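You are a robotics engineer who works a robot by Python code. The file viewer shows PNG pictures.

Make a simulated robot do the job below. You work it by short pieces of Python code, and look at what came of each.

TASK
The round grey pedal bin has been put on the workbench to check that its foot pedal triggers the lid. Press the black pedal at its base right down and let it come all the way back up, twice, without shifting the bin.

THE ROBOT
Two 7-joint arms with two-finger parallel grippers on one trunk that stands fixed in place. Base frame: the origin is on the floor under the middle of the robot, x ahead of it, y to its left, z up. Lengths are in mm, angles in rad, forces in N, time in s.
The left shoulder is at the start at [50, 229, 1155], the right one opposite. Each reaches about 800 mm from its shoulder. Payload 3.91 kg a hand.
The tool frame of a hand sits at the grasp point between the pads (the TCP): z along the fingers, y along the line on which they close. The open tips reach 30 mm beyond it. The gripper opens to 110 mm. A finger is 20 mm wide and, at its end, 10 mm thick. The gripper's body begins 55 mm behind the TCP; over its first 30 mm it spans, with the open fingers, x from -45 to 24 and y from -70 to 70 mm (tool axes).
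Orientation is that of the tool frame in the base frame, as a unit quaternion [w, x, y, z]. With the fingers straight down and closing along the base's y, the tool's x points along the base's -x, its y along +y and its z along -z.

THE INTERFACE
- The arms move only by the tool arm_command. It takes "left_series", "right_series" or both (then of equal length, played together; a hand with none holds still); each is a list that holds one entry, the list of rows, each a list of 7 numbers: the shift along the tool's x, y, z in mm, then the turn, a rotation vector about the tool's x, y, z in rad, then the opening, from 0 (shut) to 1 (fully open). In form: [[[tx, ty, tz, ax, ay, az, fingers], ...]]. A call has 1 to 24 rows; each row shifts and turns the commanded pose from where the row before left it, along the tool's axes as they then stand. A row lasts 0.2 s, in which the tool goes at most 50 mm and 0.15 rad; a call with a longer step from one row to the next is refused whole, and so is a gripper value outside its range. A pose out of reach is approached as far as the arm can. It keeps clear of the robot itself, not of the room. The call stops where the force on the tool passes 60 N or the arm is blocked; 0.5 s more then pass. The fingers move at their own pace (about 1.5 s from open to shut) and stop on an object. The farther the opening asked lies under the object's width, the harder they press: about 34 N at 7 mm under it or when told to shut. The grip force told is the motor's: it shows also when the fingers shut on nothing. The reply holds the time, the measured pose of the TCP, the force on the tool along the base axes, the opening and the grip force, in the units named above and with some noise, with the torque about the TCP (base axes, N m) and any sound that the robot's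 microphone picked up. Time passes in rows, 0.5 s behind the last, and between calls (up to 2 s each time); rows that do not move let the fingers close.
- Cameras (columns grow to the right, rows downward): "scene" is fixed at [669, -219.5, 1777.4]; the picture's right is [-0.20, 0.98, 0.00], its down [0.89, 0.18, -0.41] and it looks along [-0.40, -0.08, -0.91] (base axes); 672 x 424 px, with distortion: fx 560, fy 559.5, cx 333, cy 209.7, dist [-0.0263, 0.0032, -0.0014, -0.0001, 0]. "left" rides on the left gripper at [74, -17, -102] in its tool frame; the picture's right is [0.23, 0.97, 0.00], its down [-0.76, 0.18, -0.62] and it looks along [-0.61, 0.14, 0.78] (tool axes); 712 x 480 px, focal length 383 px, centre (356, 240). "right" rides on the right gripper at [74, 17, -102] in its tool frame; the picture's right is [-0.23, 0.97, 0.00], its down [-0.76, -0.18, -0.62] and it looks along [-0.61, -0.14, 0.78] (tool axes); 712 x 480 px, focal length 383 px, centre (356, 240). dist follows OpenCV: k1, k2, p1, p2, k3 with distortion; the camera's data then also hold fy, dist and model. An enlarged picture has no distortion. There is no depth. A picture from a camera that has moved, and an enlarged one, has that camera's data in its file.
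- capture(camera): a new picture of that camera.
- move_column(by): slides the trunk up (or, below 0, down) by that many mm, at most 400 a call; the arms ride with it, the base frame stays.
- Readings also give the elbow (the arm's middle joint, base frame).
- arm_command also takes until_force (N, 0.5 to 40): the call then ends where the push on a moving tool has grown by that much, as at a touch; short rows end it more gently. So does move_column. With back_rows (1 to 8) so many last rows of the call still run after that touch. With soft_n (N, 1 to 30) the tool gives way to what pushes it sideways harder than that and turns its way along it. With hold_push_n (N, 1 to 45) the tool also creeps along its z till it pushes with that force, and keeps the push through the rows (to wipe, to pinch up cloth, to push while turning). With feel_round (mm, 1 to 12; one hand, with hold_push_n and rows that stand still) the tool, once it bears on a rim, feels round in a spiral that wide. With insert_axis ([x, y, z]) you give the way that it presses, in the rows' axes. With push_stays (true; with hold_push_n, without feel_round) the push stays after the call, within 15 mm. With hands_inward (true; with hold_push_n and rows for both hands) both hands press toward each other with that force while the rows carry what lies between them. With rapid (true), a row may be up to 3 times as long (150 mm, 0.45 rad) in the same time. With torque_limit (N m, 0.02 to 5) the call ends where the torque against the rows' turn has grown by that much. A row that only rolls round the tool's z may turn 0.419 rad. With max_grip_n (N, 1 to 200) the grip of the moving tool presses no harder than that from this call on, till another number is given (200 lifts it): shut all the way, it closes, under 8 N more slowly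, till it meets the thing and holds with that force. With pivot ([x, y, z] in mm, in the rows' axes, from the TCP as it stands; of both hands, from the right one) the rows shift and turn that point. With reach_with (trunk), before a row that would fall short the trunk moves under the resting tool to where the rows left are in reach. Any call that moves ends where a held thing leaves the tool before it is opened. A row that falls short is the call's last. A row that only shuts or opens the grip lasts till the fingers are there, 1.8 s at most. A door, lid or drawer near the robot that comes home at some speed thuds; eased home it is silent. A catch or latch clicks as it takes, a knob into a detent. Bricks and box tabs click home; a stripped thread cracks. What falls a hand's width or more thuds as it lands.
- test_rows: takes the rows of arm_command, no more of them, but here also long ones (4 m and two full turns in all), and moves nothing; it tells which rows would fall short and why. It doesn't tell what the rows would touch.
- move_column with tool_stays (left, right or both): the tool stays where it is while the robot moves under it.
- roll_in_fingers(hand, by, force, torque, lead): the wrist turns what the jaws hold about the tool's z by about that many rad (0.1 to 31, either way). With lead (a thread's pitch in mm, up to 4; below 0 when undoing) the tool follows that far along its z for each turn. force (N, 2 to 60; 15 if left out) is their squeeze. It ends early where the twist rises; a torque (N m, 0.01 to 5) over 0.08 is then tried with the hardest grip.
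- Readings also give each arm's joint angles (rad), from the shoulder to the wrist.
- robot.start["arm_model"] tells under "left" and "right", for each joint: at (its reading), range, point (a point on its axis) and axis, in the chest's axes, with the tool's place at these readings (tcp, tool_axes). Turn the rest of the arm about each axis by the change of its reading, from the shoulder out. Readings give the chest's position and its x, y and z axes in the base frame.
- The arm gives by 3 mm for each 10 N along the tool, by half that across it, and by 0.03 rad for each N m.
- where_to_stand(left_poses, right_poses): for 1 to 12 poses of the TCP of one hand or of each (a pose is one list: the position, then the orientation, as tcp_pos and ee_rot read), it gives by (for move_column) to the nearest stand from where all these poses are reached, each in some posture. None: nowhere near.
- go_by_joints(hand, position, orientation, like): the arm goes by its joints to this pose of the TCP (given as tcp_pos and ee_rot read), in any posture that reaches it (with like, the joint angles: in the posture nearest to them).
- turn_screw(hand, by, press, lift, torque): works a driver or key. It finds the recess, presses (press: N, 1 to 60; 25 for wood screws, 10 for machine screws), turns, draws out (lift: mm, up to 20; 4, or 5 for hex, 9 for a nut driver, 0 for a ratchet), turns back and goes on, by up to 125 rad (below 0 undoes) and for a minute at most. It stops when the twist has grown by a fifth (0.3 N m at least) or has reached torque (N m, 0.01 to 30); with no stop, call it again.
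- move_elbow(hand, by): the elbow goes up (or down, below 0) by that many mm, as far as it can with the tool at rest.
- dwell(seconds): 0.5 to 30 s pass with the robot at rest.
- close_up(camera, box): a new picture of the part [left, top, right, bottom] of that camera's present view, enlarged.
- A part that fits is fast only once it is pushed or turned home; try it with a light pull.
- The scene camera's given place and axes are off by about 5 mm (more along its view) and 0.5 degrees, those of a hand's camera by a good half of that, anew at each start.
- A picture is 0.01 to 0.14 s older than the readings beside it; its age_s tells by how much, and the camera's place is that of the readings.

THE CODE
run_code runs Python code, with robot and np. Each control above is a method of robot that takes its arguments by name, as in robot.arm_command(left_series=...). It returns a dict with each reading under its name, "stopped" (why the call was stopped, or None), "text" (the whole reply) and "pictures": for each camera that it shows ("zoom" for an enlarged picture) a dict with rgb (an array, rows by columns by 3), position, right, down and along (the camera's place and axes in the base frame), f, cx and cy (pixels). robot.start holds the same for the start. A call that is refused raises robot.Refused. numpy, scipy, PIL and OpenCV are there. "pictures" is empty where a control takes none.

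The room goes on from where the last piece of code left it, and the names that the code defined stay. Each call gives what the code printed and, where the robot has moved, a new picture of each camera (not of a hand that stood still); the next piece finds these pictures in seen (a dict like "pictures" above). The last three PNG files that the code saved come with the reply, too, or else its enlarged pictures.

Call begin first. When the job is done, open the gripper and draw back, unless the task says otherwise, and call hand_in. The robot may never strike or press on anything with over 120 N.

Request:
begin()

```text
The code runs in /workdir/runs/start0.
clock: 0.0
left_tcp_pos: [352.0, -24.5, 1149.8]
left_ee_rot: [0.001, 0.001, 1.0, 0.0]
left_ft_force: [-0.2, -0.5, -0.9]
left_moment: [0.0, -0.02, -0.02]
left_gripper_width: 109.9
left_finger_force: 0.0
left_joint angles: [1.916, 0.182, -1.344, 1.688, -1.189, 1.805, -1.552]
left_elbow: [338.4, 266.6, 1263.6]
right_tcp_pos: [308.1, -393.1, 1218.1]
right_ee_rot: [0.0, 0.0, 1.0, -0.001]
right_ft_force: [-0.1, 0.5, 0.7]
right_moment: [-0.03, 0.0, 0.0]
right_gripper_width: 110.2
right_finger_force: 0.1
right_joint angles: [0.101, 2.016, 0.442, 1.855, -0.955, 1.913, -2.669]
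right_elbow: [55.3, -505.3, 1296.0]
trunk travel left (down, up): [-375.0, 128.0]
chest position: [0.3, -0.1, 1155.5]
chest axes: [[1.0, 0.0, 0.0], [0.0, 1.0, 0.0], [0.0, 0.0, 1.0]]
at 0 s; pictures: scene, right, left
```

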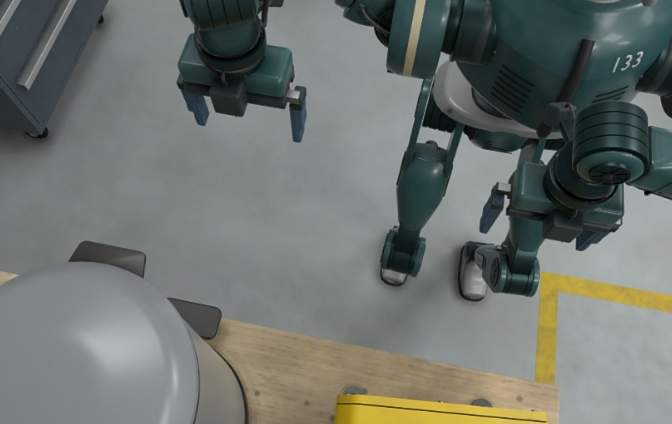

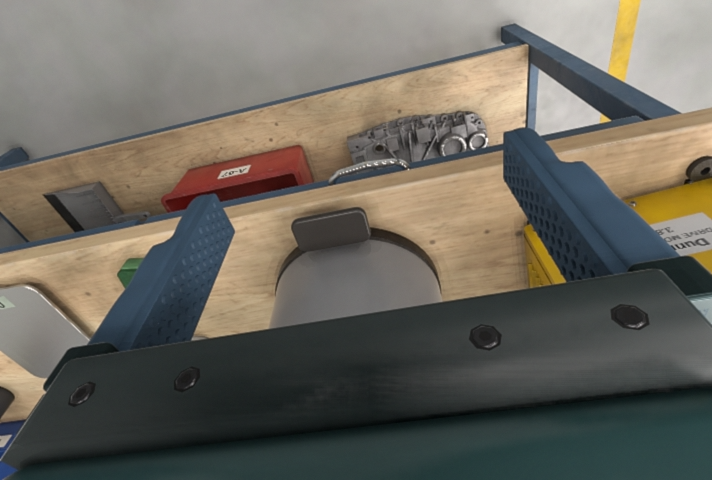

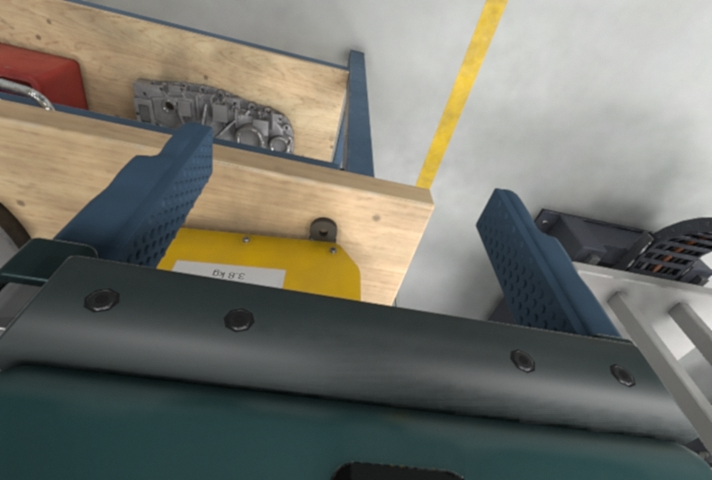

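```python
import json
print(robot.start.keys())
for k,v in robot.start['pictures'].items():
    print(k,{a:(np.round(b,4).tolist() if a not in('model',) else b) for a,b in v.items() if a!='rgb'})
print(robot.start['arm_model'])
r=robot.close_up(camera='scene',box=[0,200,300,424])
r=robot.close_up(camera='right',box=[230,150,490,340])
```

```text
dict_keys(['stopped', 'text', 'clock', 'left_tcp_pos', 'left_ee_rot', 'left_ft_force', 'left_moment', 'left_gripper_width', 'left_finger_force', 'left_joint angles', 'left_elbow', 'right_tcp_pos', 'right_ee_rot', 'right_ft_force', 'right_moment', 'right_gripper_width', 'right_finger_force', 'right_joint angles', 'right_elbow', 'trunk travel left (down, up)', 'chest position', 'chest axes', 'pictures', 'arm_model'])
scene {'position': [669.0, -219.5, 1777.4], 'right': [-0.1973, 0.9803, 0.0], 'down': [0.8932, 0.1798, -0.4121], 'along': [-0.404, -0.0813, -0.9111], 'f': 560.0, 'cx': 333.0, 'cy': 209.7, 'fy': 559.5, 'dist': [-0.0263, 0.0032, -0.0014, -0.0001, 0.0], 'model': 'radial', 'age_s': 0.055}
right {'position': [235.7, -375.4, 1321.4], 'right': [0.226, 0.9742, -0.0009], 'down': [0.7621, -0.1763, 0.623], 'along': [0.6067, -0.1415, -0.7822], 'f': 382.9, 'cx': 356.0, 'cy': 240.0, 'age_s': 0.048}
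left {'position': [279.3, -42.0, 1253.0], 'right': [-0.2287, 0.9735, 0.0007], 'down': [0.7617, 0.1784, 0.6228], 'along': [0.6062, 0.1429, -0.7824], 'f': 382.9, 'cx': 356.0, 'cy': 240.0, 'age_s': 0.042}
{'left': {'at': [1.9162, 0.18221, -1.34338, 1.68773, -1.18909, 1.80415, -1.55107], 'range': [[-1.15192, 2.96706], [-0.40143, 2.56563], [-2.56563, 2.56563], [0.03491, 2.51327], [-2.86234, 2.86234], [-2.00713, 2.00713], [-3.00197, 3.00197]], 'point': [[50.0, 164.6, 0.0], [50.0, 229.0, 0.0], [136.1, 245.9, 31.0], [338.6, 266.0, 108.7], [355.4, 174.0, 138.1], [351.6, -24.4, 185.3], [351.6, -24.4, 130.3]], 'axis': [[0.0, -1.0, 0.0], [-0.3386, 0.0, 0.9409], [-0.9253, -0.1813, -0.333], [0.3684, -0.2218, -0.9028], [0.0187, 0.9727, -0.2313], [0.9998, -0.0192, 0.0], [0.0, 0.0, 1.0]], 'slides': [False, False, False, False, False, False, False], 'tcp': [351.6, -24.4, -4.7], 'tool_axes': [[-1.0, -0.0006, 0.0], [-0.0006, 1.0, 0.0], [0.0, 0.0, -1.0]]}, 'right': {'at': [0.10071, 2.01568, 0.44157, 1.85459, -0.95504, 1.91288, -2.66878], 'range': [[-1.15192, 2.96706], [-0.40143, 2.56563], [-2.56563, 2.56563], [0.03491, 2.51327], [-2.86234, 2.86234], [-2.00713, 2.00713], [-3.00197, 3.00197]], 'point': [[50.0, -164.6, 0.0], [50.0, -229.0, 0.0], [46.0, -312.9, 39.8], [53.8, -505.2, 142.2], [138.3, -480.2, 185.3], [309.3, -392.7, 253.8], [309.3, -392.7, 198.8]], 'axis': [[0.0, -1.0, 0.0], [-0.9949, 0.0, -0.1005], [-0.0432, -0.9027, 0.4281], [-0.5071, 0.389, 0.7691], [0.8384, 0.4293, 0.3357], [-0.4558, 0.8901, 0.0002], [0.0001, 0.0003, -1.0]], 'slides': [False, False, False, False, False, False, False], 'tcp': [309.4, -392.6, 63.8], 'tool_axes': [[-1.0, -0.0005, -0.0001], [-0.0005, 1.0, 0.0003], [0.0001, 0.0003, -1.0]]}}
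at 0 s; pictures: 002_zoom.png, 003_zoom.png
```

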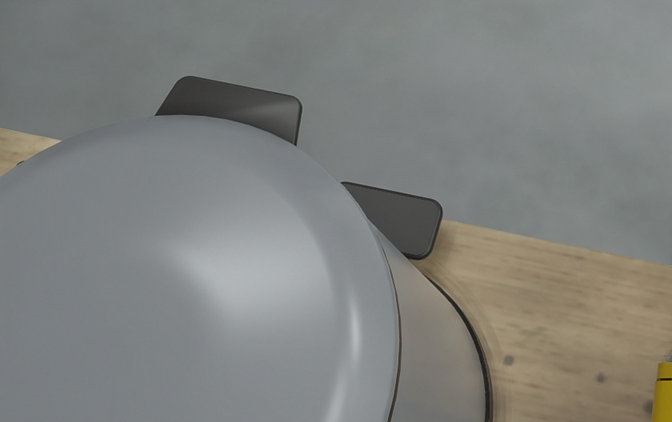

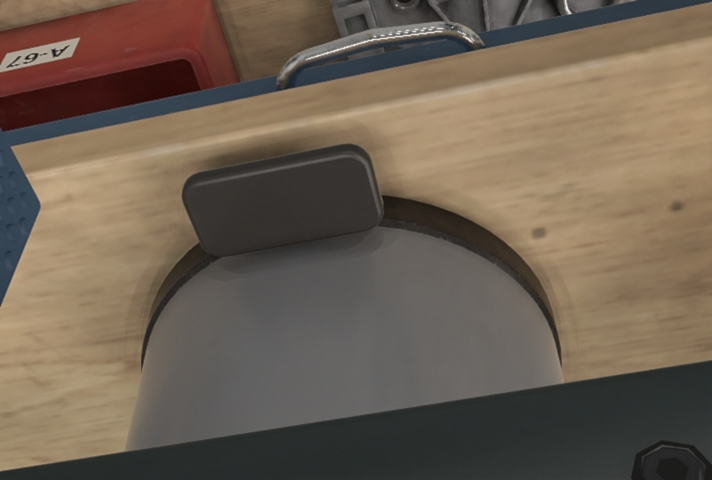

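```python
import cv2
from PIL import Image
from scipy.spatial.transform import Rotation as R
def ray(p,u,v):
    if 'dist' in p and p['dist'] is not None and np.any(p['dist']):
        K=np.array([[p['f'],0,p['cx']],[0,p.get('fy',p['f']),p['cy']],[0,0,1]])
        x,y=cv2.undistortPoints(np.array([[[u,v]]],float),K,np.array(p['dist']))[0,0]
    else:
        x=(u-p['cx'])/p['f'];y=(v-p['cy'])/p.get('fy',p['f'])
    d=np.array(p['along'])+x*np.array(p['right'])+y*np.array(p['down'])
    return np.array(p['position'],float),d/np.linalg.norm(d)
def tri(*rays):
    A=np.zeros((3,3));b=np.zeros(3)
    for o,d in rays:
        M=np.eye(3)-np.outer(d,d);A+=M;b+=M@o
    X=np.linalg.solve(A,b)
    return X,[float(np.linalg.norm(np.cross(X-o,d))) for o,d in rays]
def onz(p,u,v,z):
    o,d=ray(p,u,v);return o+d*(z-o[2])/d[2]
def proj(p,X):
    d=np.array(X,float)-np.array(p['position']);z=d@np.array(p['along'])
    return np.array([p['cx']+p['f']*(d@np.array(p['right']))/z,p['cy']+p.get('fy',p['f'])*(d@np.array(p['down']))/z])
np.set_printoptions(precision=1,suppress=True)
zs=robot.close_up(camera='scene',box=[0,200,300,424])['pictures']['zoom']
zr=robot.close_up(camera='right',box=[230,150,490,340])['pictures']['zoom']
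for z in (zs,zr):print({a:b for a,b in z.items() if a!='rgb'})
print('front +y corner',tri(ray(zs,440,203),ray(zr,362,150)))
print('back +y corner',tri(ray(zs,425,256),ray(zr,381,218)))
print('front -y corner',tri(ray(zs,343,183),ray(zr,185,182)))
S=robot.start['pictures']
print('bench corner',tri(ray(S['scene'],559,387),ray(S['left'],433,203)))
print('knot',tri(ray(zs,509,359),ray(zr,540,233)))
```

```text
{'position': array([ 669. , -219.5, 1777.4]), 'right': array([-0.2,  1. ,  0. ]), 'down': array([ 0.9,  0.2, -0.4]), 'along': array([-0.4, -0.1, -0.9]), 'f': 1039.5, 'cx': 650.0, 'cy': 17.8, 'age_s': 0.055}
{'position': array([ 235.7, -375.4, 1321.4]), 'right': array([ 0.2,  1. , -0. ]), 'down': array([ 0.8, -0.2,  0.6]), 'along': array([ 0.6, -0.1, -0.8]), 'f': 967.3, 'cx': 345.9, 'cy': 227.4, 'age_s': 0.048}
front +y corner (array([ 492.9, -429.5,  932.8]), [2.1503453607003467, 2.1503453607001526])
back +y corner (array([ 537. , -429.4,  931.3]), [2.327483544515497, 2.3274835445153603])
front -y corner (array([ 492.3, -516.8,  930.9]), [0.6465643389142525, 0.6465643389142175])
bench corner (array([497.4, 103.3, 875.8]), [1.282877539429536, 1.2828775394295582])
knot (array([ 597.5, -348.5,  893.1]), [2.2813261753048732, 2.281326175304849])
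at 0 s; pictures: 004_zoom.png, 005_zoom.png
```

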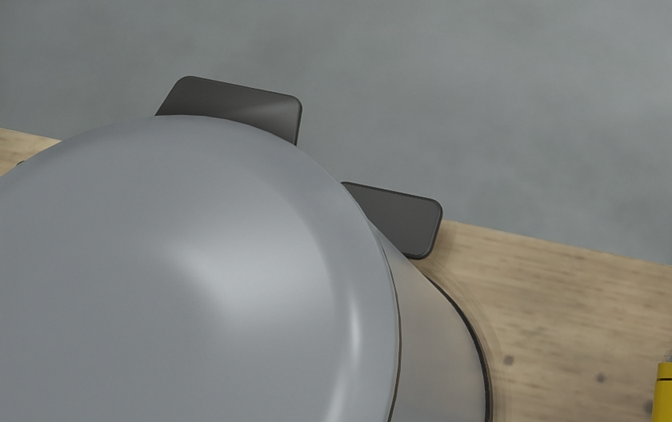

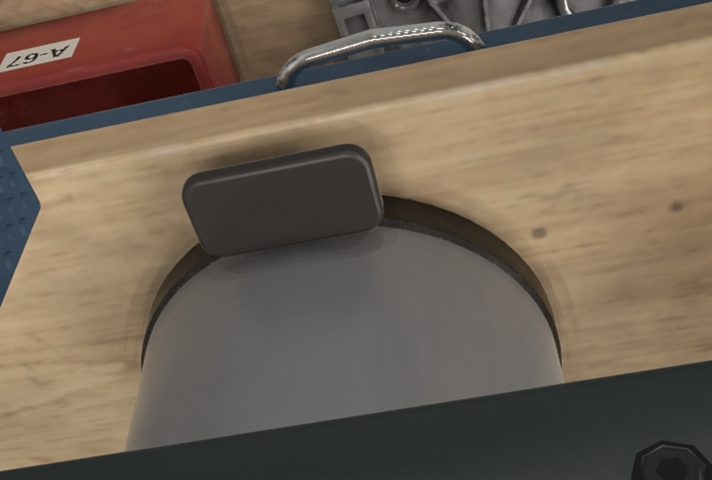

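```python
def q2R(q): return R.from_quat([q[1],q[2],q[3],q[0]])
def R2q(r):
    x,y,z,w=r.as_quat();return [w,x,y,z]
def tiltR(deg,yaw=0):
    t=np.radians(deg)
    x=np.array([-np.cos(t),0,-np.sin(t)]);y=np.array([0,1,0.]);z=np.cross(x,y)
    return R.from_euler('z',yaw,degrees=True)*R.from_matrix(np.c_[x,y,z])
last=dict(robot.start)
def cur(h='right'): return np.array(last[h+'_tcp_pos'],float),q2R(last[h+'_ee_rot'])
def mkrows(p0,r0,p1,r1,g,step=30,astep=0.1,n=None):
    p1=np.array(p1,float)
    rv=(r0.inv()*r1).as_rotvec()
    n=n or int(max(1,np.ceil(np.linalg.norm(p1-p0)/step),np.ceil(np.linalg.norm(rv)/astep)))
    rows=[];r=r0
    for i in range(n):
        t=r.inv().apply((p1-p0)/n)
        rows.append([*map(float,t),*map(float,rv/n),g]);r=r*R.from_rotvec(rv/n)
    return rows
def show(r,h='right'):
    print('t',r.get('clock'),'stop',r['stopped'],'pos',r[h+'_tcp_pos'],'q',r[h+'_ee_rot'],'F',r[h+'_ft_force'],'M',r[h+'_moment'],'w',r[h+'_gripper_width'],'elbow',r[h+'_elbow'])
def go(p1,r1,g,h='right',step=30,astep=0.1,**kw):
    global last
    p0,r0=cur(h);rows=mkrows(p0,r0,p1,r1,g,step,astep)
    r=robot.arm_command(**{h+'_series':[rows]},**kw);last=r;show(r,h);return r
p0,r0=cur()
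rows=mkrows(p0,r0,[340,-473,1130],tiltR(35),1.0)
print(robot.test_rows(right_series=[rows])['text'])
rows2=rows+mkrows(np.array([340,-473,1130.]),tiltR(35),[490,-473,980],tiltR(35),0.0,step=50)+mkrows(np.array([490,-473,980.]),tiltR(35),[490,-473,915],tiltR(35),0.0,step=50)
print(robot.test_rows(right_series=[rows2])['text'])
```

```text
every row is in reach
every row is in reach
at 0 s; pictures: scene
```

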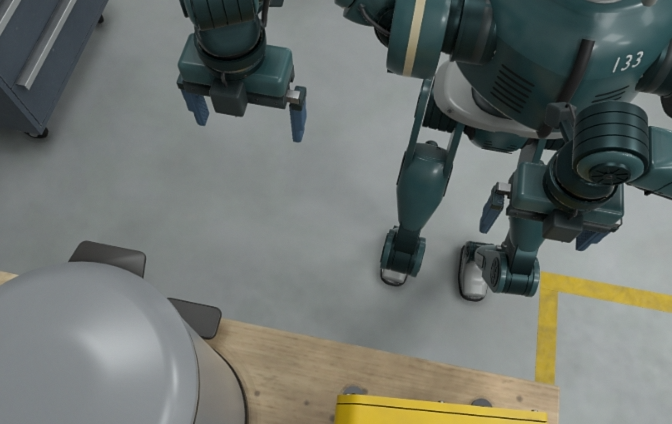

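```python
r=go([340,-473,1130],tiltR(35),1.0)
```

```text
t 2.2 stop None pos [340.4, -472.9, 1130.1] q [0.302, -0.001, 0.953, -0.001] F [0.7, -0.9, -0.2] M [-0.01, 0.0, -0.02] w 110.2 elbow [42.4, -524.6, 1056.6]
at 2 s; pictures: scene, right
```

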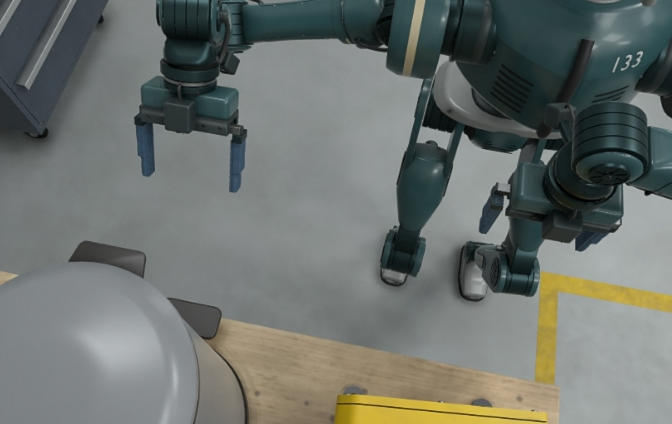

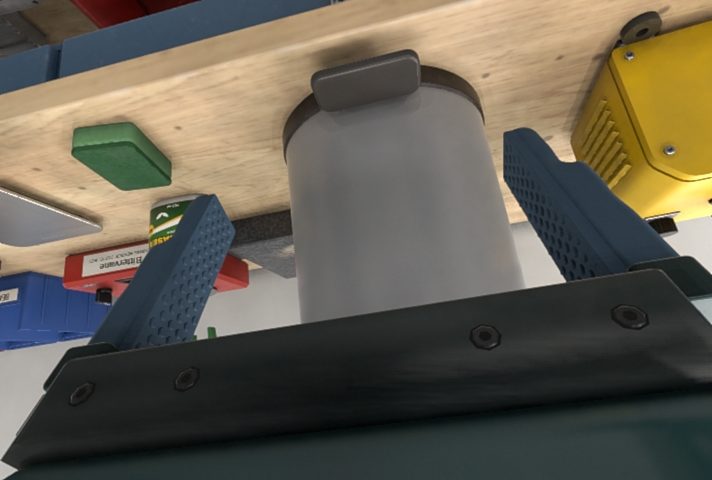

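```python
z1=robot.close_up(camera='right',box=[270,20,500,175])['pictures']['zoom']
Image.fromarray(z1['rgb']).save('z1.png')
r=go([410,-473,1000],tiltR(35),1.0)
z2=robot.close_up(camera='right',box=[210,70,530,286])['pictures']['zoom']
Image.fromarray(z2['rgb']).save('z2.png')
```

```text
t 3.9 stop None pos [412.1, -473.4, 996.9] q [0.301, 0.002, 0.954, 0.004] F [-0.3, -0.4, -0.9] M [0.02, -0.03, 0.02] w 110.2 elbow [26.1, -519.3, 1045.3]
at 4 s; pictures: scene, right, z1.png, z2.png
```

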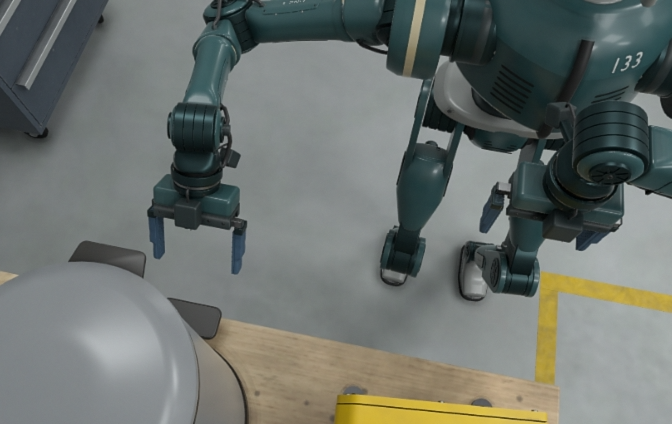

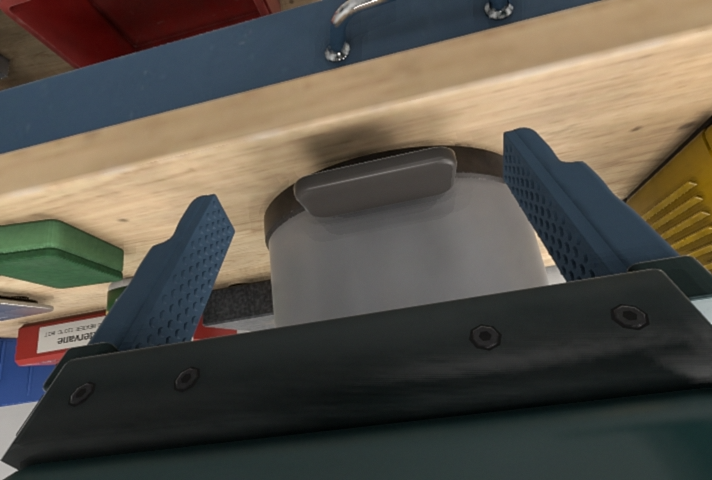

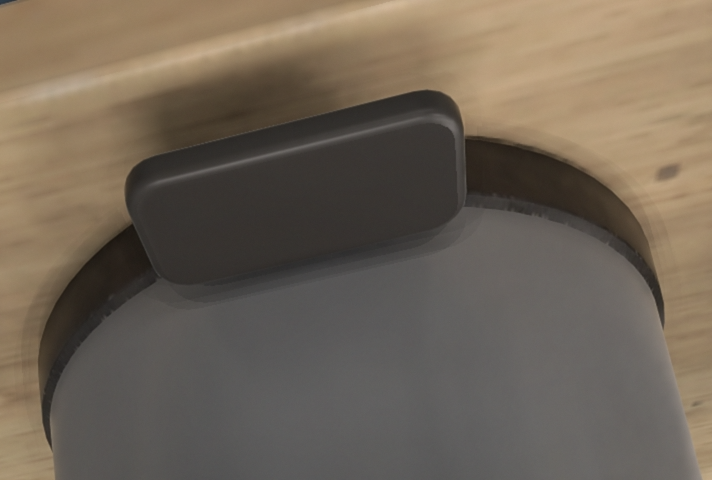

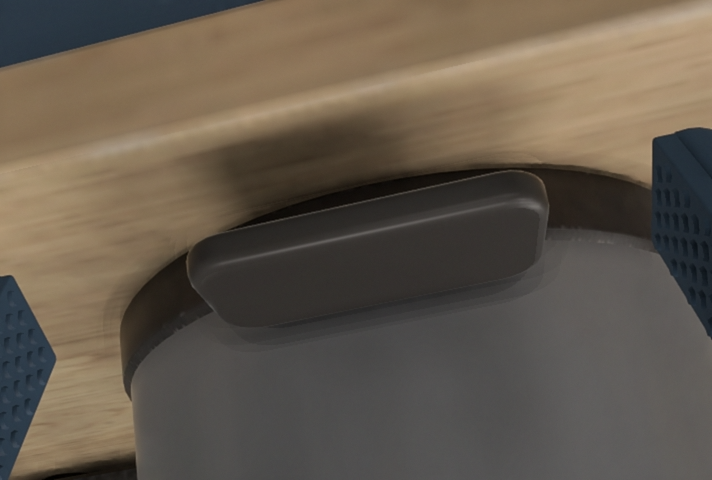

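```python
print('top front +y',tri(ray(zr,357,152),ray(z1,437,116),ray(z2,522,201)))
print('top front -y',tri(ray(zr,193,187),ray(z1,143,188),ray(z2,207,267)))
print('back +y',tri(ray(zr,378,222),ray(z1,455,218),ray(z2,533,268)))
print('back -y',tri(ray(zr,210,253),ray(z1,170,282),ray(z2,232,323)))
print('knot',tri(ray(zr,540,233),ray(z1,667,172)), tri(ray(zr,540,233),ray(z1,667,172),ray(zs,509,359)))
for zb in (880,890):
  print(zb,'edge',onz(z2,0,167,zb),onz(z2,700,8,zb),onz(z1,0,103,zb),onz(z1,380,8,zb),onz(zr,50,172,zb),onz(zr,700,40,zb),onz(zs,445,221,zb),onz(zs,670,262,zb))
  pts=[onz(z2,*p,zb) for p in [(121,330),(140,292),(186,254),(300,200),(400,177),(550,166),(650,190)]]
  print(np.array(pts))
  P=np.array(pts)[:,:2];A=np.c_[2*P,np.ones(len(P))];s=np.linalg.lstsq(A,(P**2).sum(1),rcond=None)[0];print('circle',s[:2],np.sqrt(s[2]+s[0]**2+s[1]**2))
  pts=[onz(zr,*p,zb) for p in [(142,350),(155,290),(198,243),(385,196),(450,210),(520,260),(555,320)]]
  P=np.array(pts)[:,:2];A=np.c_[2*P,np.ones(len(P))];s=np.linalg.lstsq(A,(P**2).sum(1),rcond=None)[0];print('circle',s[:2],np.sqrt(s[2]+s[0]**2+s[1]**2))
for z in (1150,1200,1250): print('tab',z,onz(zs,185,77,z),onz(zs,300,99,z))
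```

```text
top front +y (array([ 486.7, -429.9,  943.9]), [1.7500932517364132, 0.9647664070402536, 0.8848234932746154])
top front -y (array([ 488.8, -511.8,  942.6]), [1.29480088386356, 0.7163293687075009, 0.6360418054337736])
back +y (array([ 527.5, -427.1,  946.2]), [0.40053782425444434, 0.9740448647422397, 0.6408902848251384])
back -y (array([ 530.5, -516.6,  943. ]), [1.2579754101038616, 1.1854245866838578, 1.649024481519943])
knot (array([ 588.7, -347.5,  903.3]), [0.7171033149252681, 0.7171033149253379]) (array([ 596.8, -347.4,  896.6]), [2.504422597366641, 2.093662654346901, 3.1077057100272234])
880 edge [ 513.9 -584.7  880. ] [ 518. -365.  880.] [ 510.9 -559.4  880. ] [ 512.2 -438.   880. ] [ 502.4 -607.2  880. ] [ 500.5 -253.6  880. ] [ 496.6 -436.2  880. ] [ 492.7 -237.5  880. ]
[[ 663.5 -609.   880. ]
 [ 626.  -583.4  880. ]
 [ 599.8 -552.3  880. ]
 [ 576.7 -498.5  880. ]
 [ 576.1 -460.   880. ]
 [ 592.7 -403.7  880. ]
 [ 631.8 -360.   880. ]]
circle [ 721.  -474.1] 145.56905064987077
circle [ 686.  -477.9] 134.35761797238786
890 edge [ 500.  -576.7  890. ] [ 503.9 -370.8  890. ] [ 500.9 -555.9  890. ] [ 502.2 -438.7  890. ] [ 496.3 -602.   890. ] [ 494.5 -256.3  890. ] [ 498.5 -433.8  890. ] [ 494.7 -237.3  890. ]
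[[ 640.3 -599.5  890. ]
 [ 605.1 -575.5  890. ]
 [ 580.6 -546.3  890. ]
 [ 558.9 -495.9  890. ]
 [ 558.3 -459.8  890. ]
 [ 573.9 -407.   890. ]
 [ 610.5 -366.   890. ]]
circle [ 694.2 -473. ] 136.47098498425035
circle [ 675.8 -475.6] 131.3137208728769
tab 1150 [ 491.2 -561.6 1150. ] [ 490.9 -483.8 1150. ]
tab 1200 [ 505.4 -534.3 1200. ] [ 505.1 -462.7 1200. ]
tab 1250 [ 519.5 -507.1 1250. ] [ 519.3 -441.6 1250. ]
at 4 s; pictures: none, as the robot has not moved
```

```python
ref_scene=robot.capture(camera='scene')['pictures']['scene']
ref_zs=robot.close_up(camera='scene',box=[130,270,330,424])['pictures']['zoom']
r=robot.arm_command(right_series=[[[0,0,0,0,0,0,0.0]]]);last=r;show(r)
r=robot.dwell(seconds=1);last=r;show(r)
r=go([494,-472,1000],tiltR(35),0.0,step=12)
r=robot.dwell(seconds=1);last=r;show(r)
z3=robot.close_up(camera='right',box=[210,90,530,306])['pictures']['zoom']
Image.fromarray(z3['rgb']).save('z3.png')
z4=robot.close_up(camera='scene',box=[110,220,290,360])['pictures']['zoom']
Image.fromarray(z4['rgb']).save('z4.png')
```

```text
t 5.6 stop None pos [412.0, -473.0, 997.1] q [0.301, 0.002, 0.954, 0.004] F [-0.1, 0.4, -0.5] M [-0.02, -0.01, -0.01] w 0.0 elbow [26.1, -519.3, 1045.3]
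t 6.6 stop None pos [412.0, -473.0, 997.0] q [0.301, 0.002, 0.954, 0.004] F [-0.2, -1.0, 0.2] M [0.01, -0.01, 0.03] w 0.0 elbow [26.1, -519.3, 1045.3]
t 8.5 stop None pos [490.9, -470.9, 1001.4] q [0.298, 0.001, 0.954, -0.001] F [-0.2, 0.1, -0.2] M [-0.01, -0.02, 0.02] w 0.0 elbow [96.5, -529.9, 1222.1]
t 9.5 stop None pos [490.8, -471.0, 1001.1] q [0.3, -0.001, 0.954, -0.001] F [-0.5, -0.6, -0.1] M [0.01, -0.03, 0.0] w 0.0 elbow [95.0, -527.3, 1224.0]
at 9 s; pictures: scene, right, z3.png, z4.png
```

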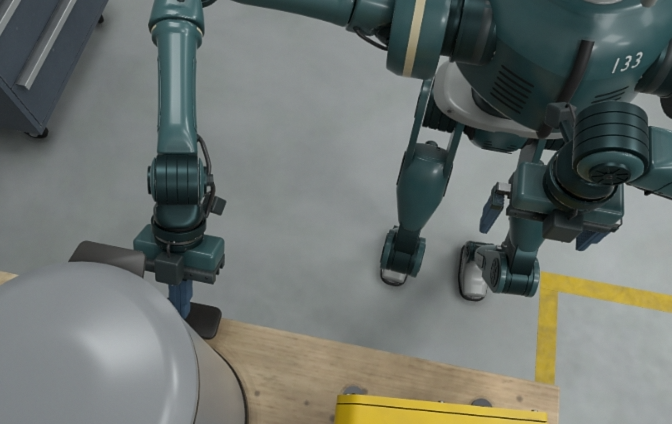

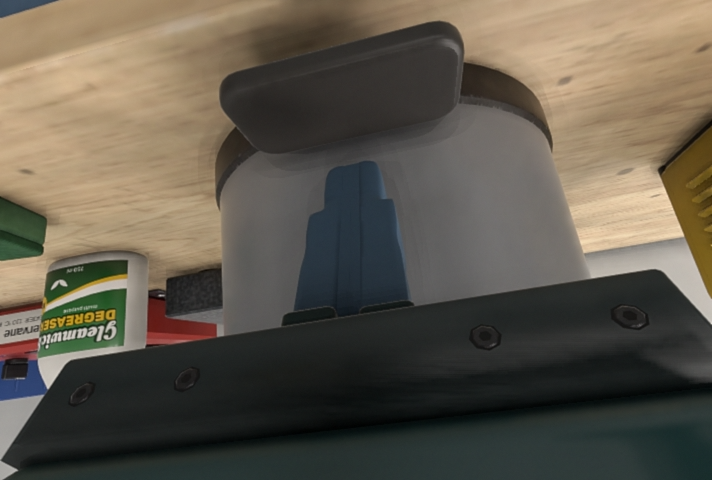

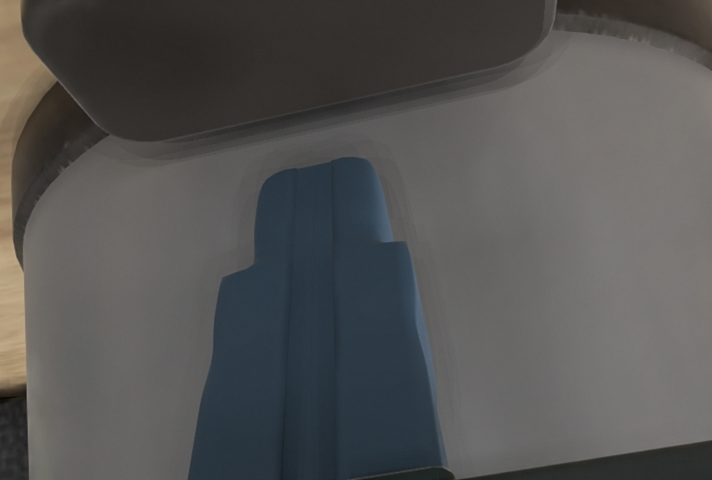

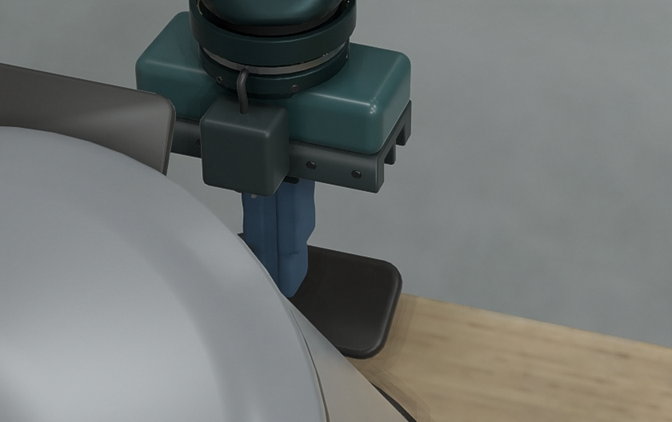

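```python
p3=seen['right']
print('top front +y',tri(ray(zr,357,152),ray(z1,437,116),ray(z2,522,201),ray(p3,444,38)))
print('top front -y',tri(ray(zr,193,187),ray(z1,143,188),ray(z2,207,267),ray(p3,232,92)))
print('back +y',tri(ray(zr,378,222),ray(z1,455,218),ray(z2,533,268),ray(z3,528,55)))
print('back -y',tri(ray(zr,210,253),ray(z1,170,282),ray(z2,232,323),ray(z3,118,135)))
print('knot',tri(ray(zr,540,233),ray(z1,667,172),ray(p3,565,80)))
p,rr=cur()
print('low corner',p+rr.apply([10,0,30]),proj(p3,p+rr.apply([10,0,30])),'front corner',p+rr.apply([-10,0,30]))
ref_hand=robot.capture(camera='right')['pictures']['right'];ref_pose=(p.copy(),rr)
def vrows(dz,n,dx=0):
    t=cur()[1].inv().apply([dx,0,dz]);return [[*map(float,t),0,0,0,0.0] for _ in range(n)]
r=robot.arm_command(right_series=[vrows(-2,18)],until_force=2.0);last=r;print(r['text'])
```

```text
top front +y (array([ 486.4, -430. ,  943.5]), [1.5926658383670818, 1.3523119035106888, 1.0454723939194779, 1.3942539831970813])
top front -y (array([ 488.8, -511.7,  942. ]), [1.00292893042448, 1.1618413290181966, 1.0102548407159773, 1.4891123791534455])
back +y (array([ 527.8, -427.3,  945.9]), [0.5153806754041472, 0.9285627072000764, 0.7336189794800023, 0.594188054831458])
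back -y (array([ 530.4, -516.7,  942.7]), [1.2382873398116165, 1.485231528337061, 1.4904972382003747, 0.8462299618857647])
knot (array([ 588.7, -347.1,  902.5]), [0.22221369448174666, 1.3839511115411636, 1.352107654296974])
low corner [ 499.8 -471.1  970.8] [348.3 153.4] front corner [ 516.2 -471.   982.2]
clock: 13.3
left_tcp_pos: [352.0, -24.4, 1149.8]
left_ee_rot: [0.001, 0.001, 1.0, 0.0]
left_ft_force: [0.5, 0.3, -0.1]
left_moment: [0.04, 0.01, 0.02]
left_gripper_width: 109.9
left_finger_force: 0.1
left_joint angles: [1.92, 0.182, -1.342, 1.684, -1.187, 1.806, -1.552]
left_elbow: [337.9, 268.5, 1264.8]
right_tcp_pos: [491.8, -469.8, 974.3]
right_ee_rot: [0.3, -0.001, 0.954, -0.001]
right_ft_force: [0.3, 0.3, 0.1]
right_moment: [-0.01, 0.0, 0.01]
right_gripper_width: 0.0
right_finger_force: 24.4
right_joint angles: [-0.44, 1.827, 0.178, 1.791, -1.641, 0.681, -2.728]
right_elbow: [103.1, -527.4, 1219.0]
right joints allow a turn about the tool's z of: [5.76, -0.175]
trunk travel left (down, up): [-374.0, 129.0]
chest position: [-0.2, 0.4, 1153.0]
chest axes: [[1.0, 0.0, 0.0001], [0.0, 1.0, -0.0001], [-0.0001, 0.0001, 1.0]]
stopped in row 16 (right hand): the force on the tool changed by as much as was asked; the commanded pose now lies on the row's line, as far along as the tool got
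at 13 s; pictures: scene, right
```

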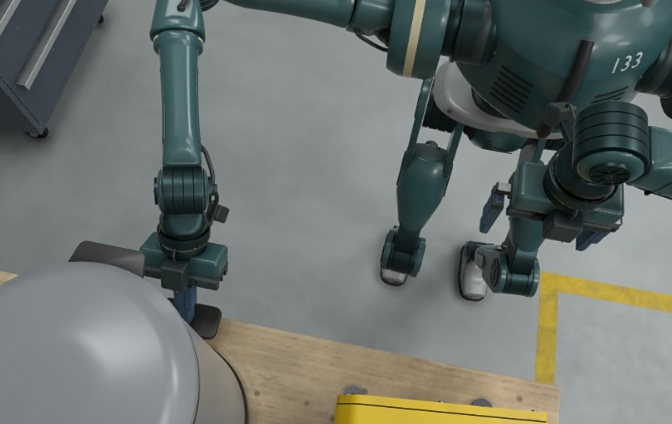

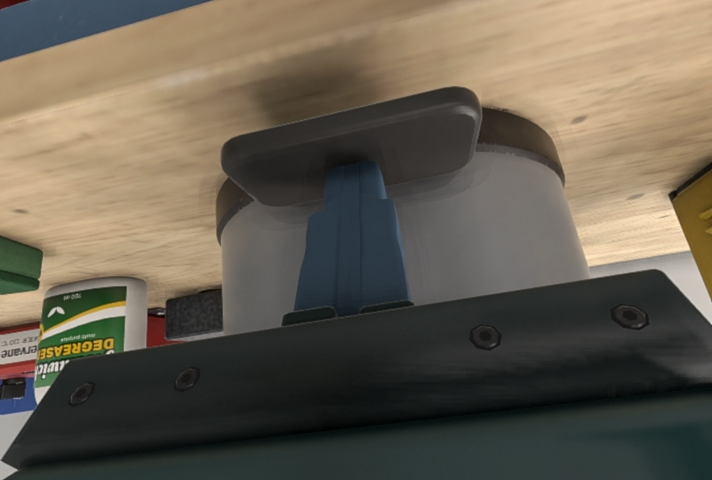

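```python
log=[]
def stepdown(dz,dx=0):
    global last
    rows=vrows(dz/2,2,dx/2)+[[0,0,0,0,0,0,0.0]]*3
    r=robot.arm_command(right_series=[rows]);last=r
    log.append((r['right_tcp_pos'],r['right_ft_force']))
    print(r['stopped'],r['right_tcp_pos'],r['right_ft_force'],r['right_moment'],[l for l in r['text'].split('\n') if 'sound' in l.lower() or 'mean' in l.lower() and 'right' in l])
    return r
for i in range(6):
    r=stepdown(-2.5)
    if r['stopped'] or np.linalg.norm(r['right_ft_force'])>20:break
print(r['text'])
```

```text
None [491.8, -469.7, 974.3] [-1.7, -1.1, 3.8] [-0.02, 0.0, 0.0] ['right_mean force: [-0.89, -0.48, 3.71]']
None [491.7, -469.7, 974.2] [-1.0, -1.2, 7.6] [-0.02, 0.01, -0.02] ['right_mean force: [-1.44, -1.58, 6.83]']
None [491.6, -469.6, 974.1] [-3.2, -2.0, 12.0] [-0.08, 0.0, -0.04] ['right_mean force: [-3.33, -1.85, 12.33]']
None [491.8, -470.3, 972.6] [-4.3, -2.5, 14.1] [-0.07, 0.0, -0.02] ['right_mean force: [-4.43, -2.12, 14.19]']
None [492.6, -470.1, 969.9] [-5.0, -3.0, 13.6] [-0.08, 0.0, -0.02] ['right_mean force: [-4.74, -2.35, 14.56]']
None [492.1, -471.0, 968.6] [-4.6, -1.4, 13.9] [-0.07, 0.0, -0.03] ['right_mean force: [-4.64, -2.41, 13.35]']
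clock: 19.8
left_tcp_pos: [350.7, -22.6, 1150.7]
left_ee_rot: [0.001, 0.001, 1.0, 0.0]
left_ft_force: [-0.9, 0.4, 0.6]
left_mean force: [-0.02, 0.11, -0.09]
left_moment: [-0.01, -0.04, -0.02]
left_gripper_width: 109.9
left_finger_force: 0.2
left_joint angles: [1.92, 0.182, -1.342, 1.684, -1.187, 1.806, -1.552]
left_elbow: [337.9, 268.5, 1264.8]
right_tcp_pos: [492.1, -471.0, 968.6]
right_ee_rot: [0.304, -0.002, 0.953, -0.003]
right_ft_force: [-4.6, -1.4, 13.9]
right_mean force: [-4.64, -2.41, 13.35]
right_moment: [-0.07, 0.0, -0.03]
right_gripper_width: 0.0
right_finger_force: 24.9
right_joint angles: [-0.463, 1.829, 0.176, 1.791, -1.667, 0.651, -2.709]
right_elbow: [105.8, -526.6, 1218.1]
right joints allow a turn about the tool's z of: [5.76, -0.175]
trunk travel left (down, up): [-374.0, 129.0]
chest position: [-1.9, -0.6, 1153.7]
chest axes: [[1.0, 0.0, 0.0016], [0.0, 1.0, -0.0008], [-0.0016, 0.0008, 1.0]]
at 20 s; pictures: scene, right
```

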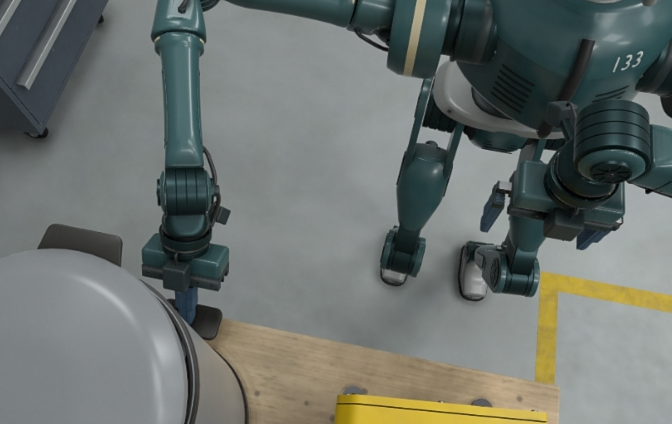

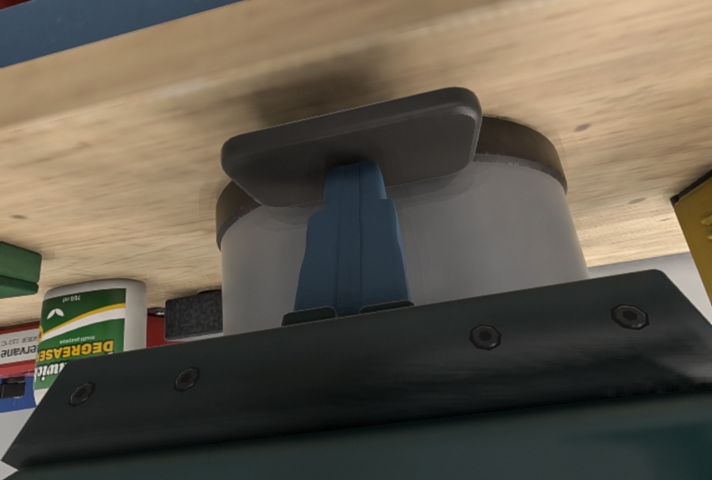

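```python
def step3(d):
    global last
    t=cur()[1].inv().apply(np.array(d,float)/2)
    rows=[[*map(float,t),0,0,0,0.0]]*2+[[0,0,0,0,0,0,0.0]]*3
    r=robot.arm_command(right_series=[rows]);last=r
    print(np.array(d),r['stopped'],r['right_tcp_pos'],r['right_mean force'],r['right_moment'],[l for l in r['text'].split('\n') if 'sound' in l.lower() or 'heard' in l.lower()])
    return r
for i in range(8):
    F=np.array(last['right_mean force'])
    r=step3([np.clip(0.25*F[0],-1,1),np.clip(0.25*F[1],-1,1),-2.5])
    if r['stopped'] or r['right_mean force'][2]>21:break
```

```text
[-1.  -0.6 -2.5] None [491.7, -471.5, 967.2] [-2.74, 0.05, 13.63] [0.0, -0.05, 0.01] []
[-0.7  0.  -2.5] None [492.6, -470.0, 963.1] [-0.24, 0.01, 12.81] [0.01, -0.11, -0.01] []
[-0.1  0.  -2.5] None [492.3, -470.4, 960.8] [-0.29, 0.39, 11.88] [0.04, -0.11, 0.03] []
[-0.1  0.1 -2.5] None [492.4, -469.3, 957.2] [0.54, 0.59, 11.48] [0.02, -0.12, 0.04] ['heard: click']
[ 0.1  0.1 -2.5] None [493.0, -470.5, 954.3] [1.13, 0.85, 10.07] [0.02, -0.11, -0.02] []
[ 0.3  0.2 -2.5] None [492.7, -470.3, 949.8] [2.01, -0.95, 8.89] [-0.01, -0.13, -0.04] []
[ 0.5 -0.2 -2.5] None [493.1, -469.5, 946.8] [2.87, -1.1, 7.33] [-0.03, -0.19, 0.01] []
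[ 0.7 -0.3 -2.5] None [492.0, -470.8, 945.5] [-1.67, 0.24, 10.5] [-0.02, -0.05, -0.01] []
at 29 s; pictures: scene, right
```

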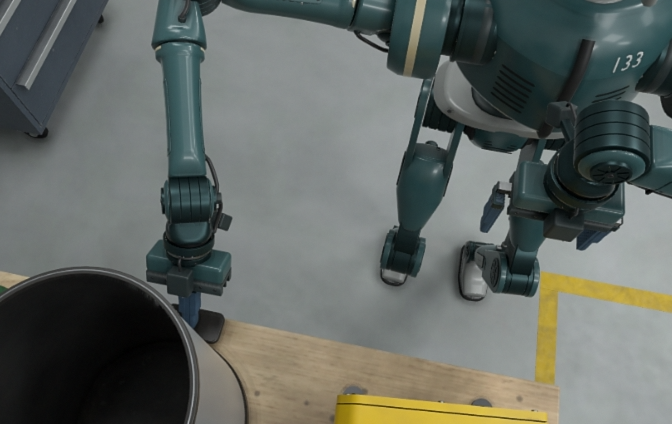

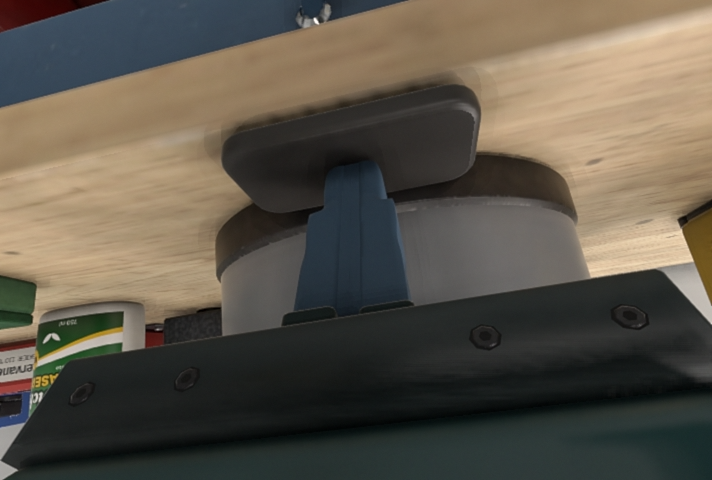

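```python
for i in range(6):
    F=np.array(last['right_mean force'])
    r=step3([np.clip(0.25*F[0]-0.3,-1,1),np.clip(0.25*F[1],-1,1),-2.0])
    if r['stopped'] or r['right_mean force'][2]>19:break
z5=robot.close_up(camera='right',box=[190,50,530,280])['pictures']['zoom']
```

```text
[-0.7  0.1 -2. ] None [491.9, -470.8, 945.4] [-0.55, -0.31, 12.24] [0.0, -0.11, -0.02] []
[-0.4 -0.1 -2. ] None [491.7, -470.7, 945.3] [0.49, -2.03, 15.49] [-0.08, -0.19, -0.01] []
[-0.2 -0.5 -2. ] None [491.7, -470.8, 945.3] [-1.0, -0.59, 18.82] [0.0, -0.16, -0.02] []
[-0.6 -0.1 -2. ] None [491.6, -470.7, 945.2] [-1.99, -0.9, 21.96] [-0.06, -0.15, -0.07] []
at 33 s; pictures: scene, 047_zoom.png
```

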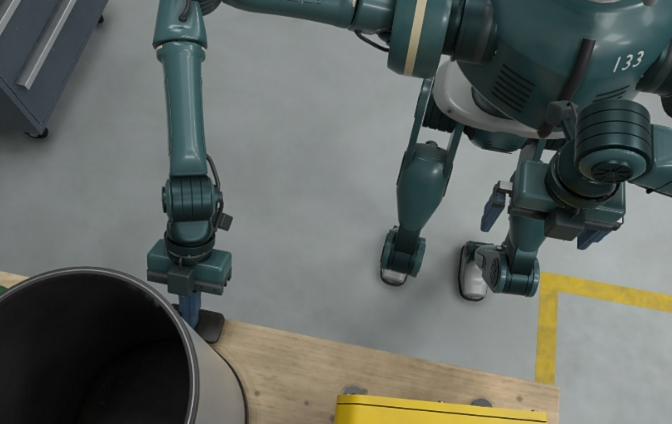

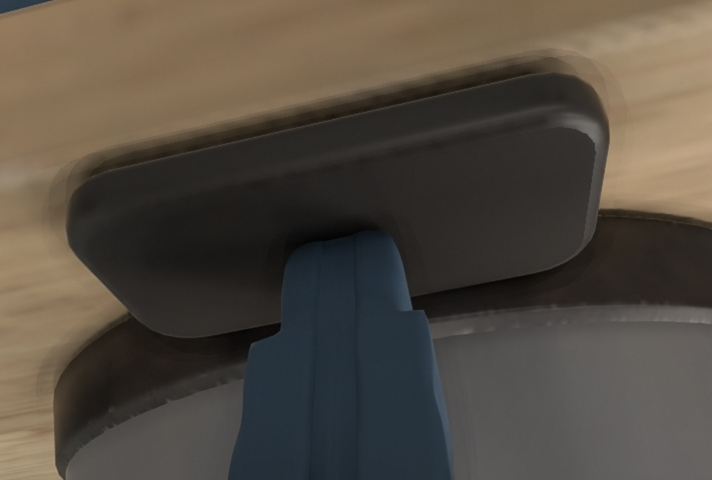

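```python
def snd(r): return [l for l in r['text'].split('\n') if 'heard' in l.lower()]
r=robot.arm_command(right_series=[vrows(2.0,24,dx=0.09)]);last=r;show(r);print(snd(r))
r=robot.arm_command(right_series=[vrows(2.2,10)]);last=r;show(r);print(snd(r))
r=robot.dwell(seconds=3);last=r;show(r);print(snd(r))
```

```text
t 38.3 stop None pos [493.6, -472.8, 980.4] q [0.3, -0.001, 0.954, -0.001] F [0.1, 0.4, 1.2] M [-0.02, 0.05, -0.01] w 0.0 elbow [103.1, -529.0, 1219.4]
['heard: thud']
t 40.8 stop None pos [492.9, -472.9, 1005.7] q [0.3, -0.001, 0.954, -0.001] F [0.3, 0.2, 0.3] M [0.0, 0.03, 0.05] w 0.0 elbow [97.2, -526.6, 1223.5]
[]
t 43.8 stop None pos [492.8, -472.8, 1005.3] q [0.3, -0.001, 0.954, -0.001] F [-0.1, 0.4, -0.9] M [0.0, -0.01, 0.02] w 0.0 elbow [97.2, -526.6, 1223.5]
[]
at 44 s; pictures: scene, right
```

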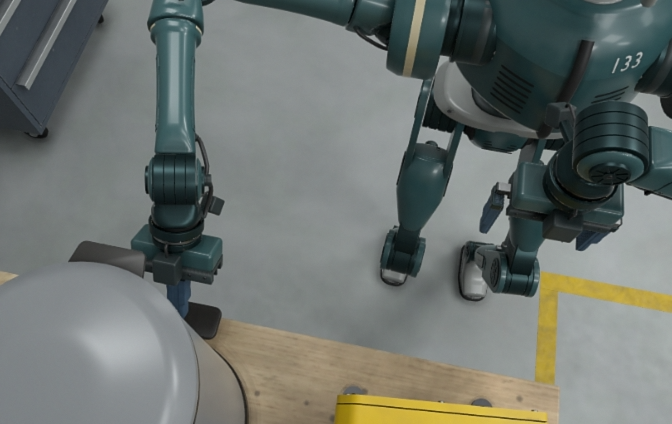

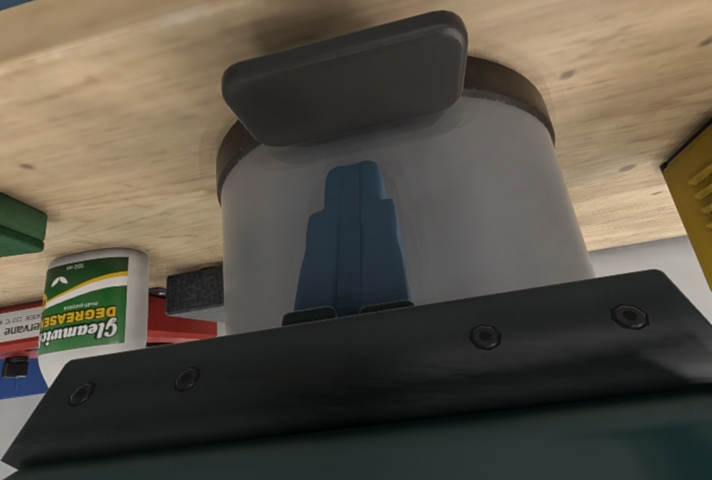

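```python
def check():
    zz=robot.close_up(camera='scene',box=[130,270,330,424])['pictures']['zoom']
    a=cv2.cvtColor(ref_zs['rgb'],cv2.COLOR_RGB2GRAY).astype(np.float32);b=cv2.cvtColor(zz['rgb'],cv2.COLOR_RGB2GRAY).astype(np.float32)
    Image.fromarray(np.dstack([a,b,b]).astype(np.uint8)).save('cmp.png')
    return zz
zz=check()
p4=seen['right']
for nm,X in dict(a=onz(p3,444,38,943.5),b=onz(p3,232,92,942.0),c=onz(p3,565,80,902.5)).items(): print(nm,proj(p4,X))
im=p4['rgb'].copy()
for X in (onz(p3,444,38,943.5),onz(p3,232,92,942.0),onz(p3,565,80,902.5)):
    u,v=proj(p4,X);cv2.circle(im,(int(round(u)),int(round(v))),2,(255,0,0),-1)
Image.fromarray(np.vstack([p3['rgb'][:200],im[:200]])).save('cmp2.png')
```

```text
a [447.3  24.6]
b [232.1  81.1]
c [567.9  72.9]
at 44 s; pictures: cmp.png, cmp2.png
```

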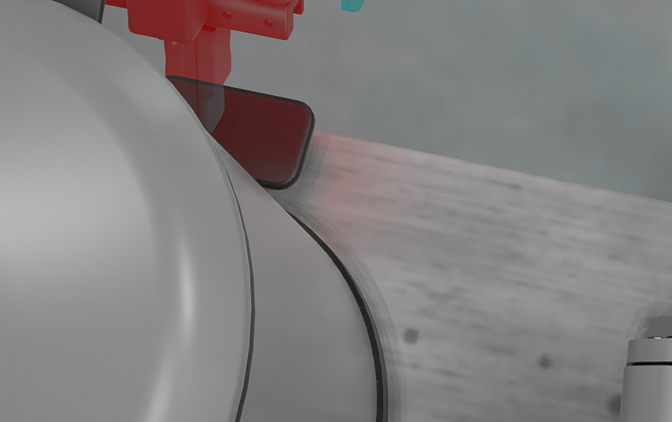

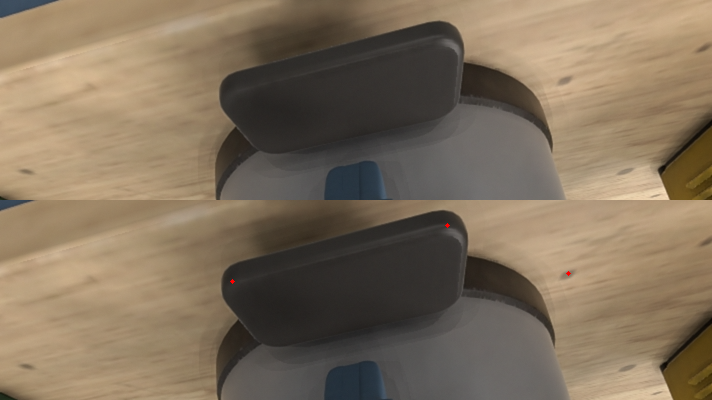

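```python
p,_=cur()
r=robot.arm_command(right_series=[vrows(-2,20,dx=-0.04)],until_force=2.5);last=r;show(r)
r=step3([0,0,-1.0])
tot=np.zeros(3)
for i in range(24):
    F=np.array(last['right_mean force'])
    d=np.array([np.clip(0.25*F[0]-0.2,-1,1),np.clip(0.25*F[1],-1,1),-2.5 if last['right_tcp_pos'][2]>947 else -2.0]);tot+=d
    r=step3(d)
    if r['stopped'] or r['right_mean force'][2]>19:break
print(tot)
```

```text
t 47.7 stop stopped in row 17 (right hand): the force on the tool changed by as much as was asked; the commanded pose now lies on the row's line, as far along as the tool got pos [490.9, -472.1, 974.5] q [0.3, -0.001, 0.954, -0.001] F [-1.8, -0.6, 3.3] M [0.05, 0.07, -0.01] w 0.0 elbow [101.0, -526.8, 1218.9]
[ 0.  0. -1.] None [490.9, -472.1, 974.5] [-0.06, -0.42, 2.28] [0.0, -0.05, 0.02] []
[-0.2 -0.1 -2.5] None [490.8, -472.1, 974.4] [-1.7, -1.13, 7.16] [-0.03, -0.03, -0.03] []
[-0.6 -0.3 -2.5] None [490.8, -472.1, 974.4] [-3.11, -1.73, 10.46] [-0.07, 0.05, 0.01] []
[-1.  -0.4 -2.5] None [490.6, -472.0, 974.3] [-2.15, -1.89, 12.96] [-0.11, -0.03, 0.02] []
[-0.7 -0.5 -2.5] None [492.5, -471.1, 973.3] [-3.11, -1.26, 14.13] [-0.03, -0.08, 0.0] []
[-1.  -0.3 -2.5] None [491.7, -471.5, 969.0] [1.34, 1.16, 13.89] [0.04, -0.17, -0.02] []
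[ 0.1  0.3 -2.5] None [491.7, -472.5, 967.6] [1.59, 0.65, 13.78] [0.01, -0.19, 0.03] []
[ 0.2  0.2 -2.5] None [492.4, -473.8, 964.1] [0.0, 0.41, 12.58] [0.0, -0.11, -0.02] []
[-0.2  0.1 -2.5] None [492.5, -472.5, 960.9] [2.06, -1.17, 12.62] [-0.02, -0.19, -0.06] []
[ 0.3 -0.3 -2.5] None [491.6, -473.0, 956.9] [1.17, 0.03, 11.47] [-0.02, -0.14, -0.03] ['heard: click']
[ 0.1  0.  -2.5] None [491.4, -472.4, 953.1] [2.82, 1.17, 10.47] [0.02, -0.19, 0.01] []
[ 0.5  0.3 -2.5] None [492.2, -472.5, 952.5] [3.29, 1.18, 9.34] [0.02, -0.16, 0.05] []
[ 0.6  0.3 -2.5] None [493.1, -472.0, 948.6] [3.07, 1.07, 7.61] [0.03, -0.17, 0.0] []
[ 0.6  0.3 -2.5] None [493.2, -472.0, 946.2] [1.55, 0.6, 8.56] [0.01, -0.16, -0.02] []
[ 0.2  0.1 -2. ] None [493.2, -471.9, 946.2] [-1.26, -1.8, 12.06] [-0.05, -0.03, 0.01] []
[-0.5 -0.5 -2. ] None [493.0, -471.8, 946.1] [-0.88, -2.51, 16.65] [-0.08, -0.14, -0.04] []
[-0.4 -0.6 -2. ] None [492.9, -471.9, 946.1] [-2.69, -1.1, 19.98] [-0.05, -0.1, -0.02] []
[ -2.   -1.4 -38.5]
at 66 s; pictures: scene, right
```

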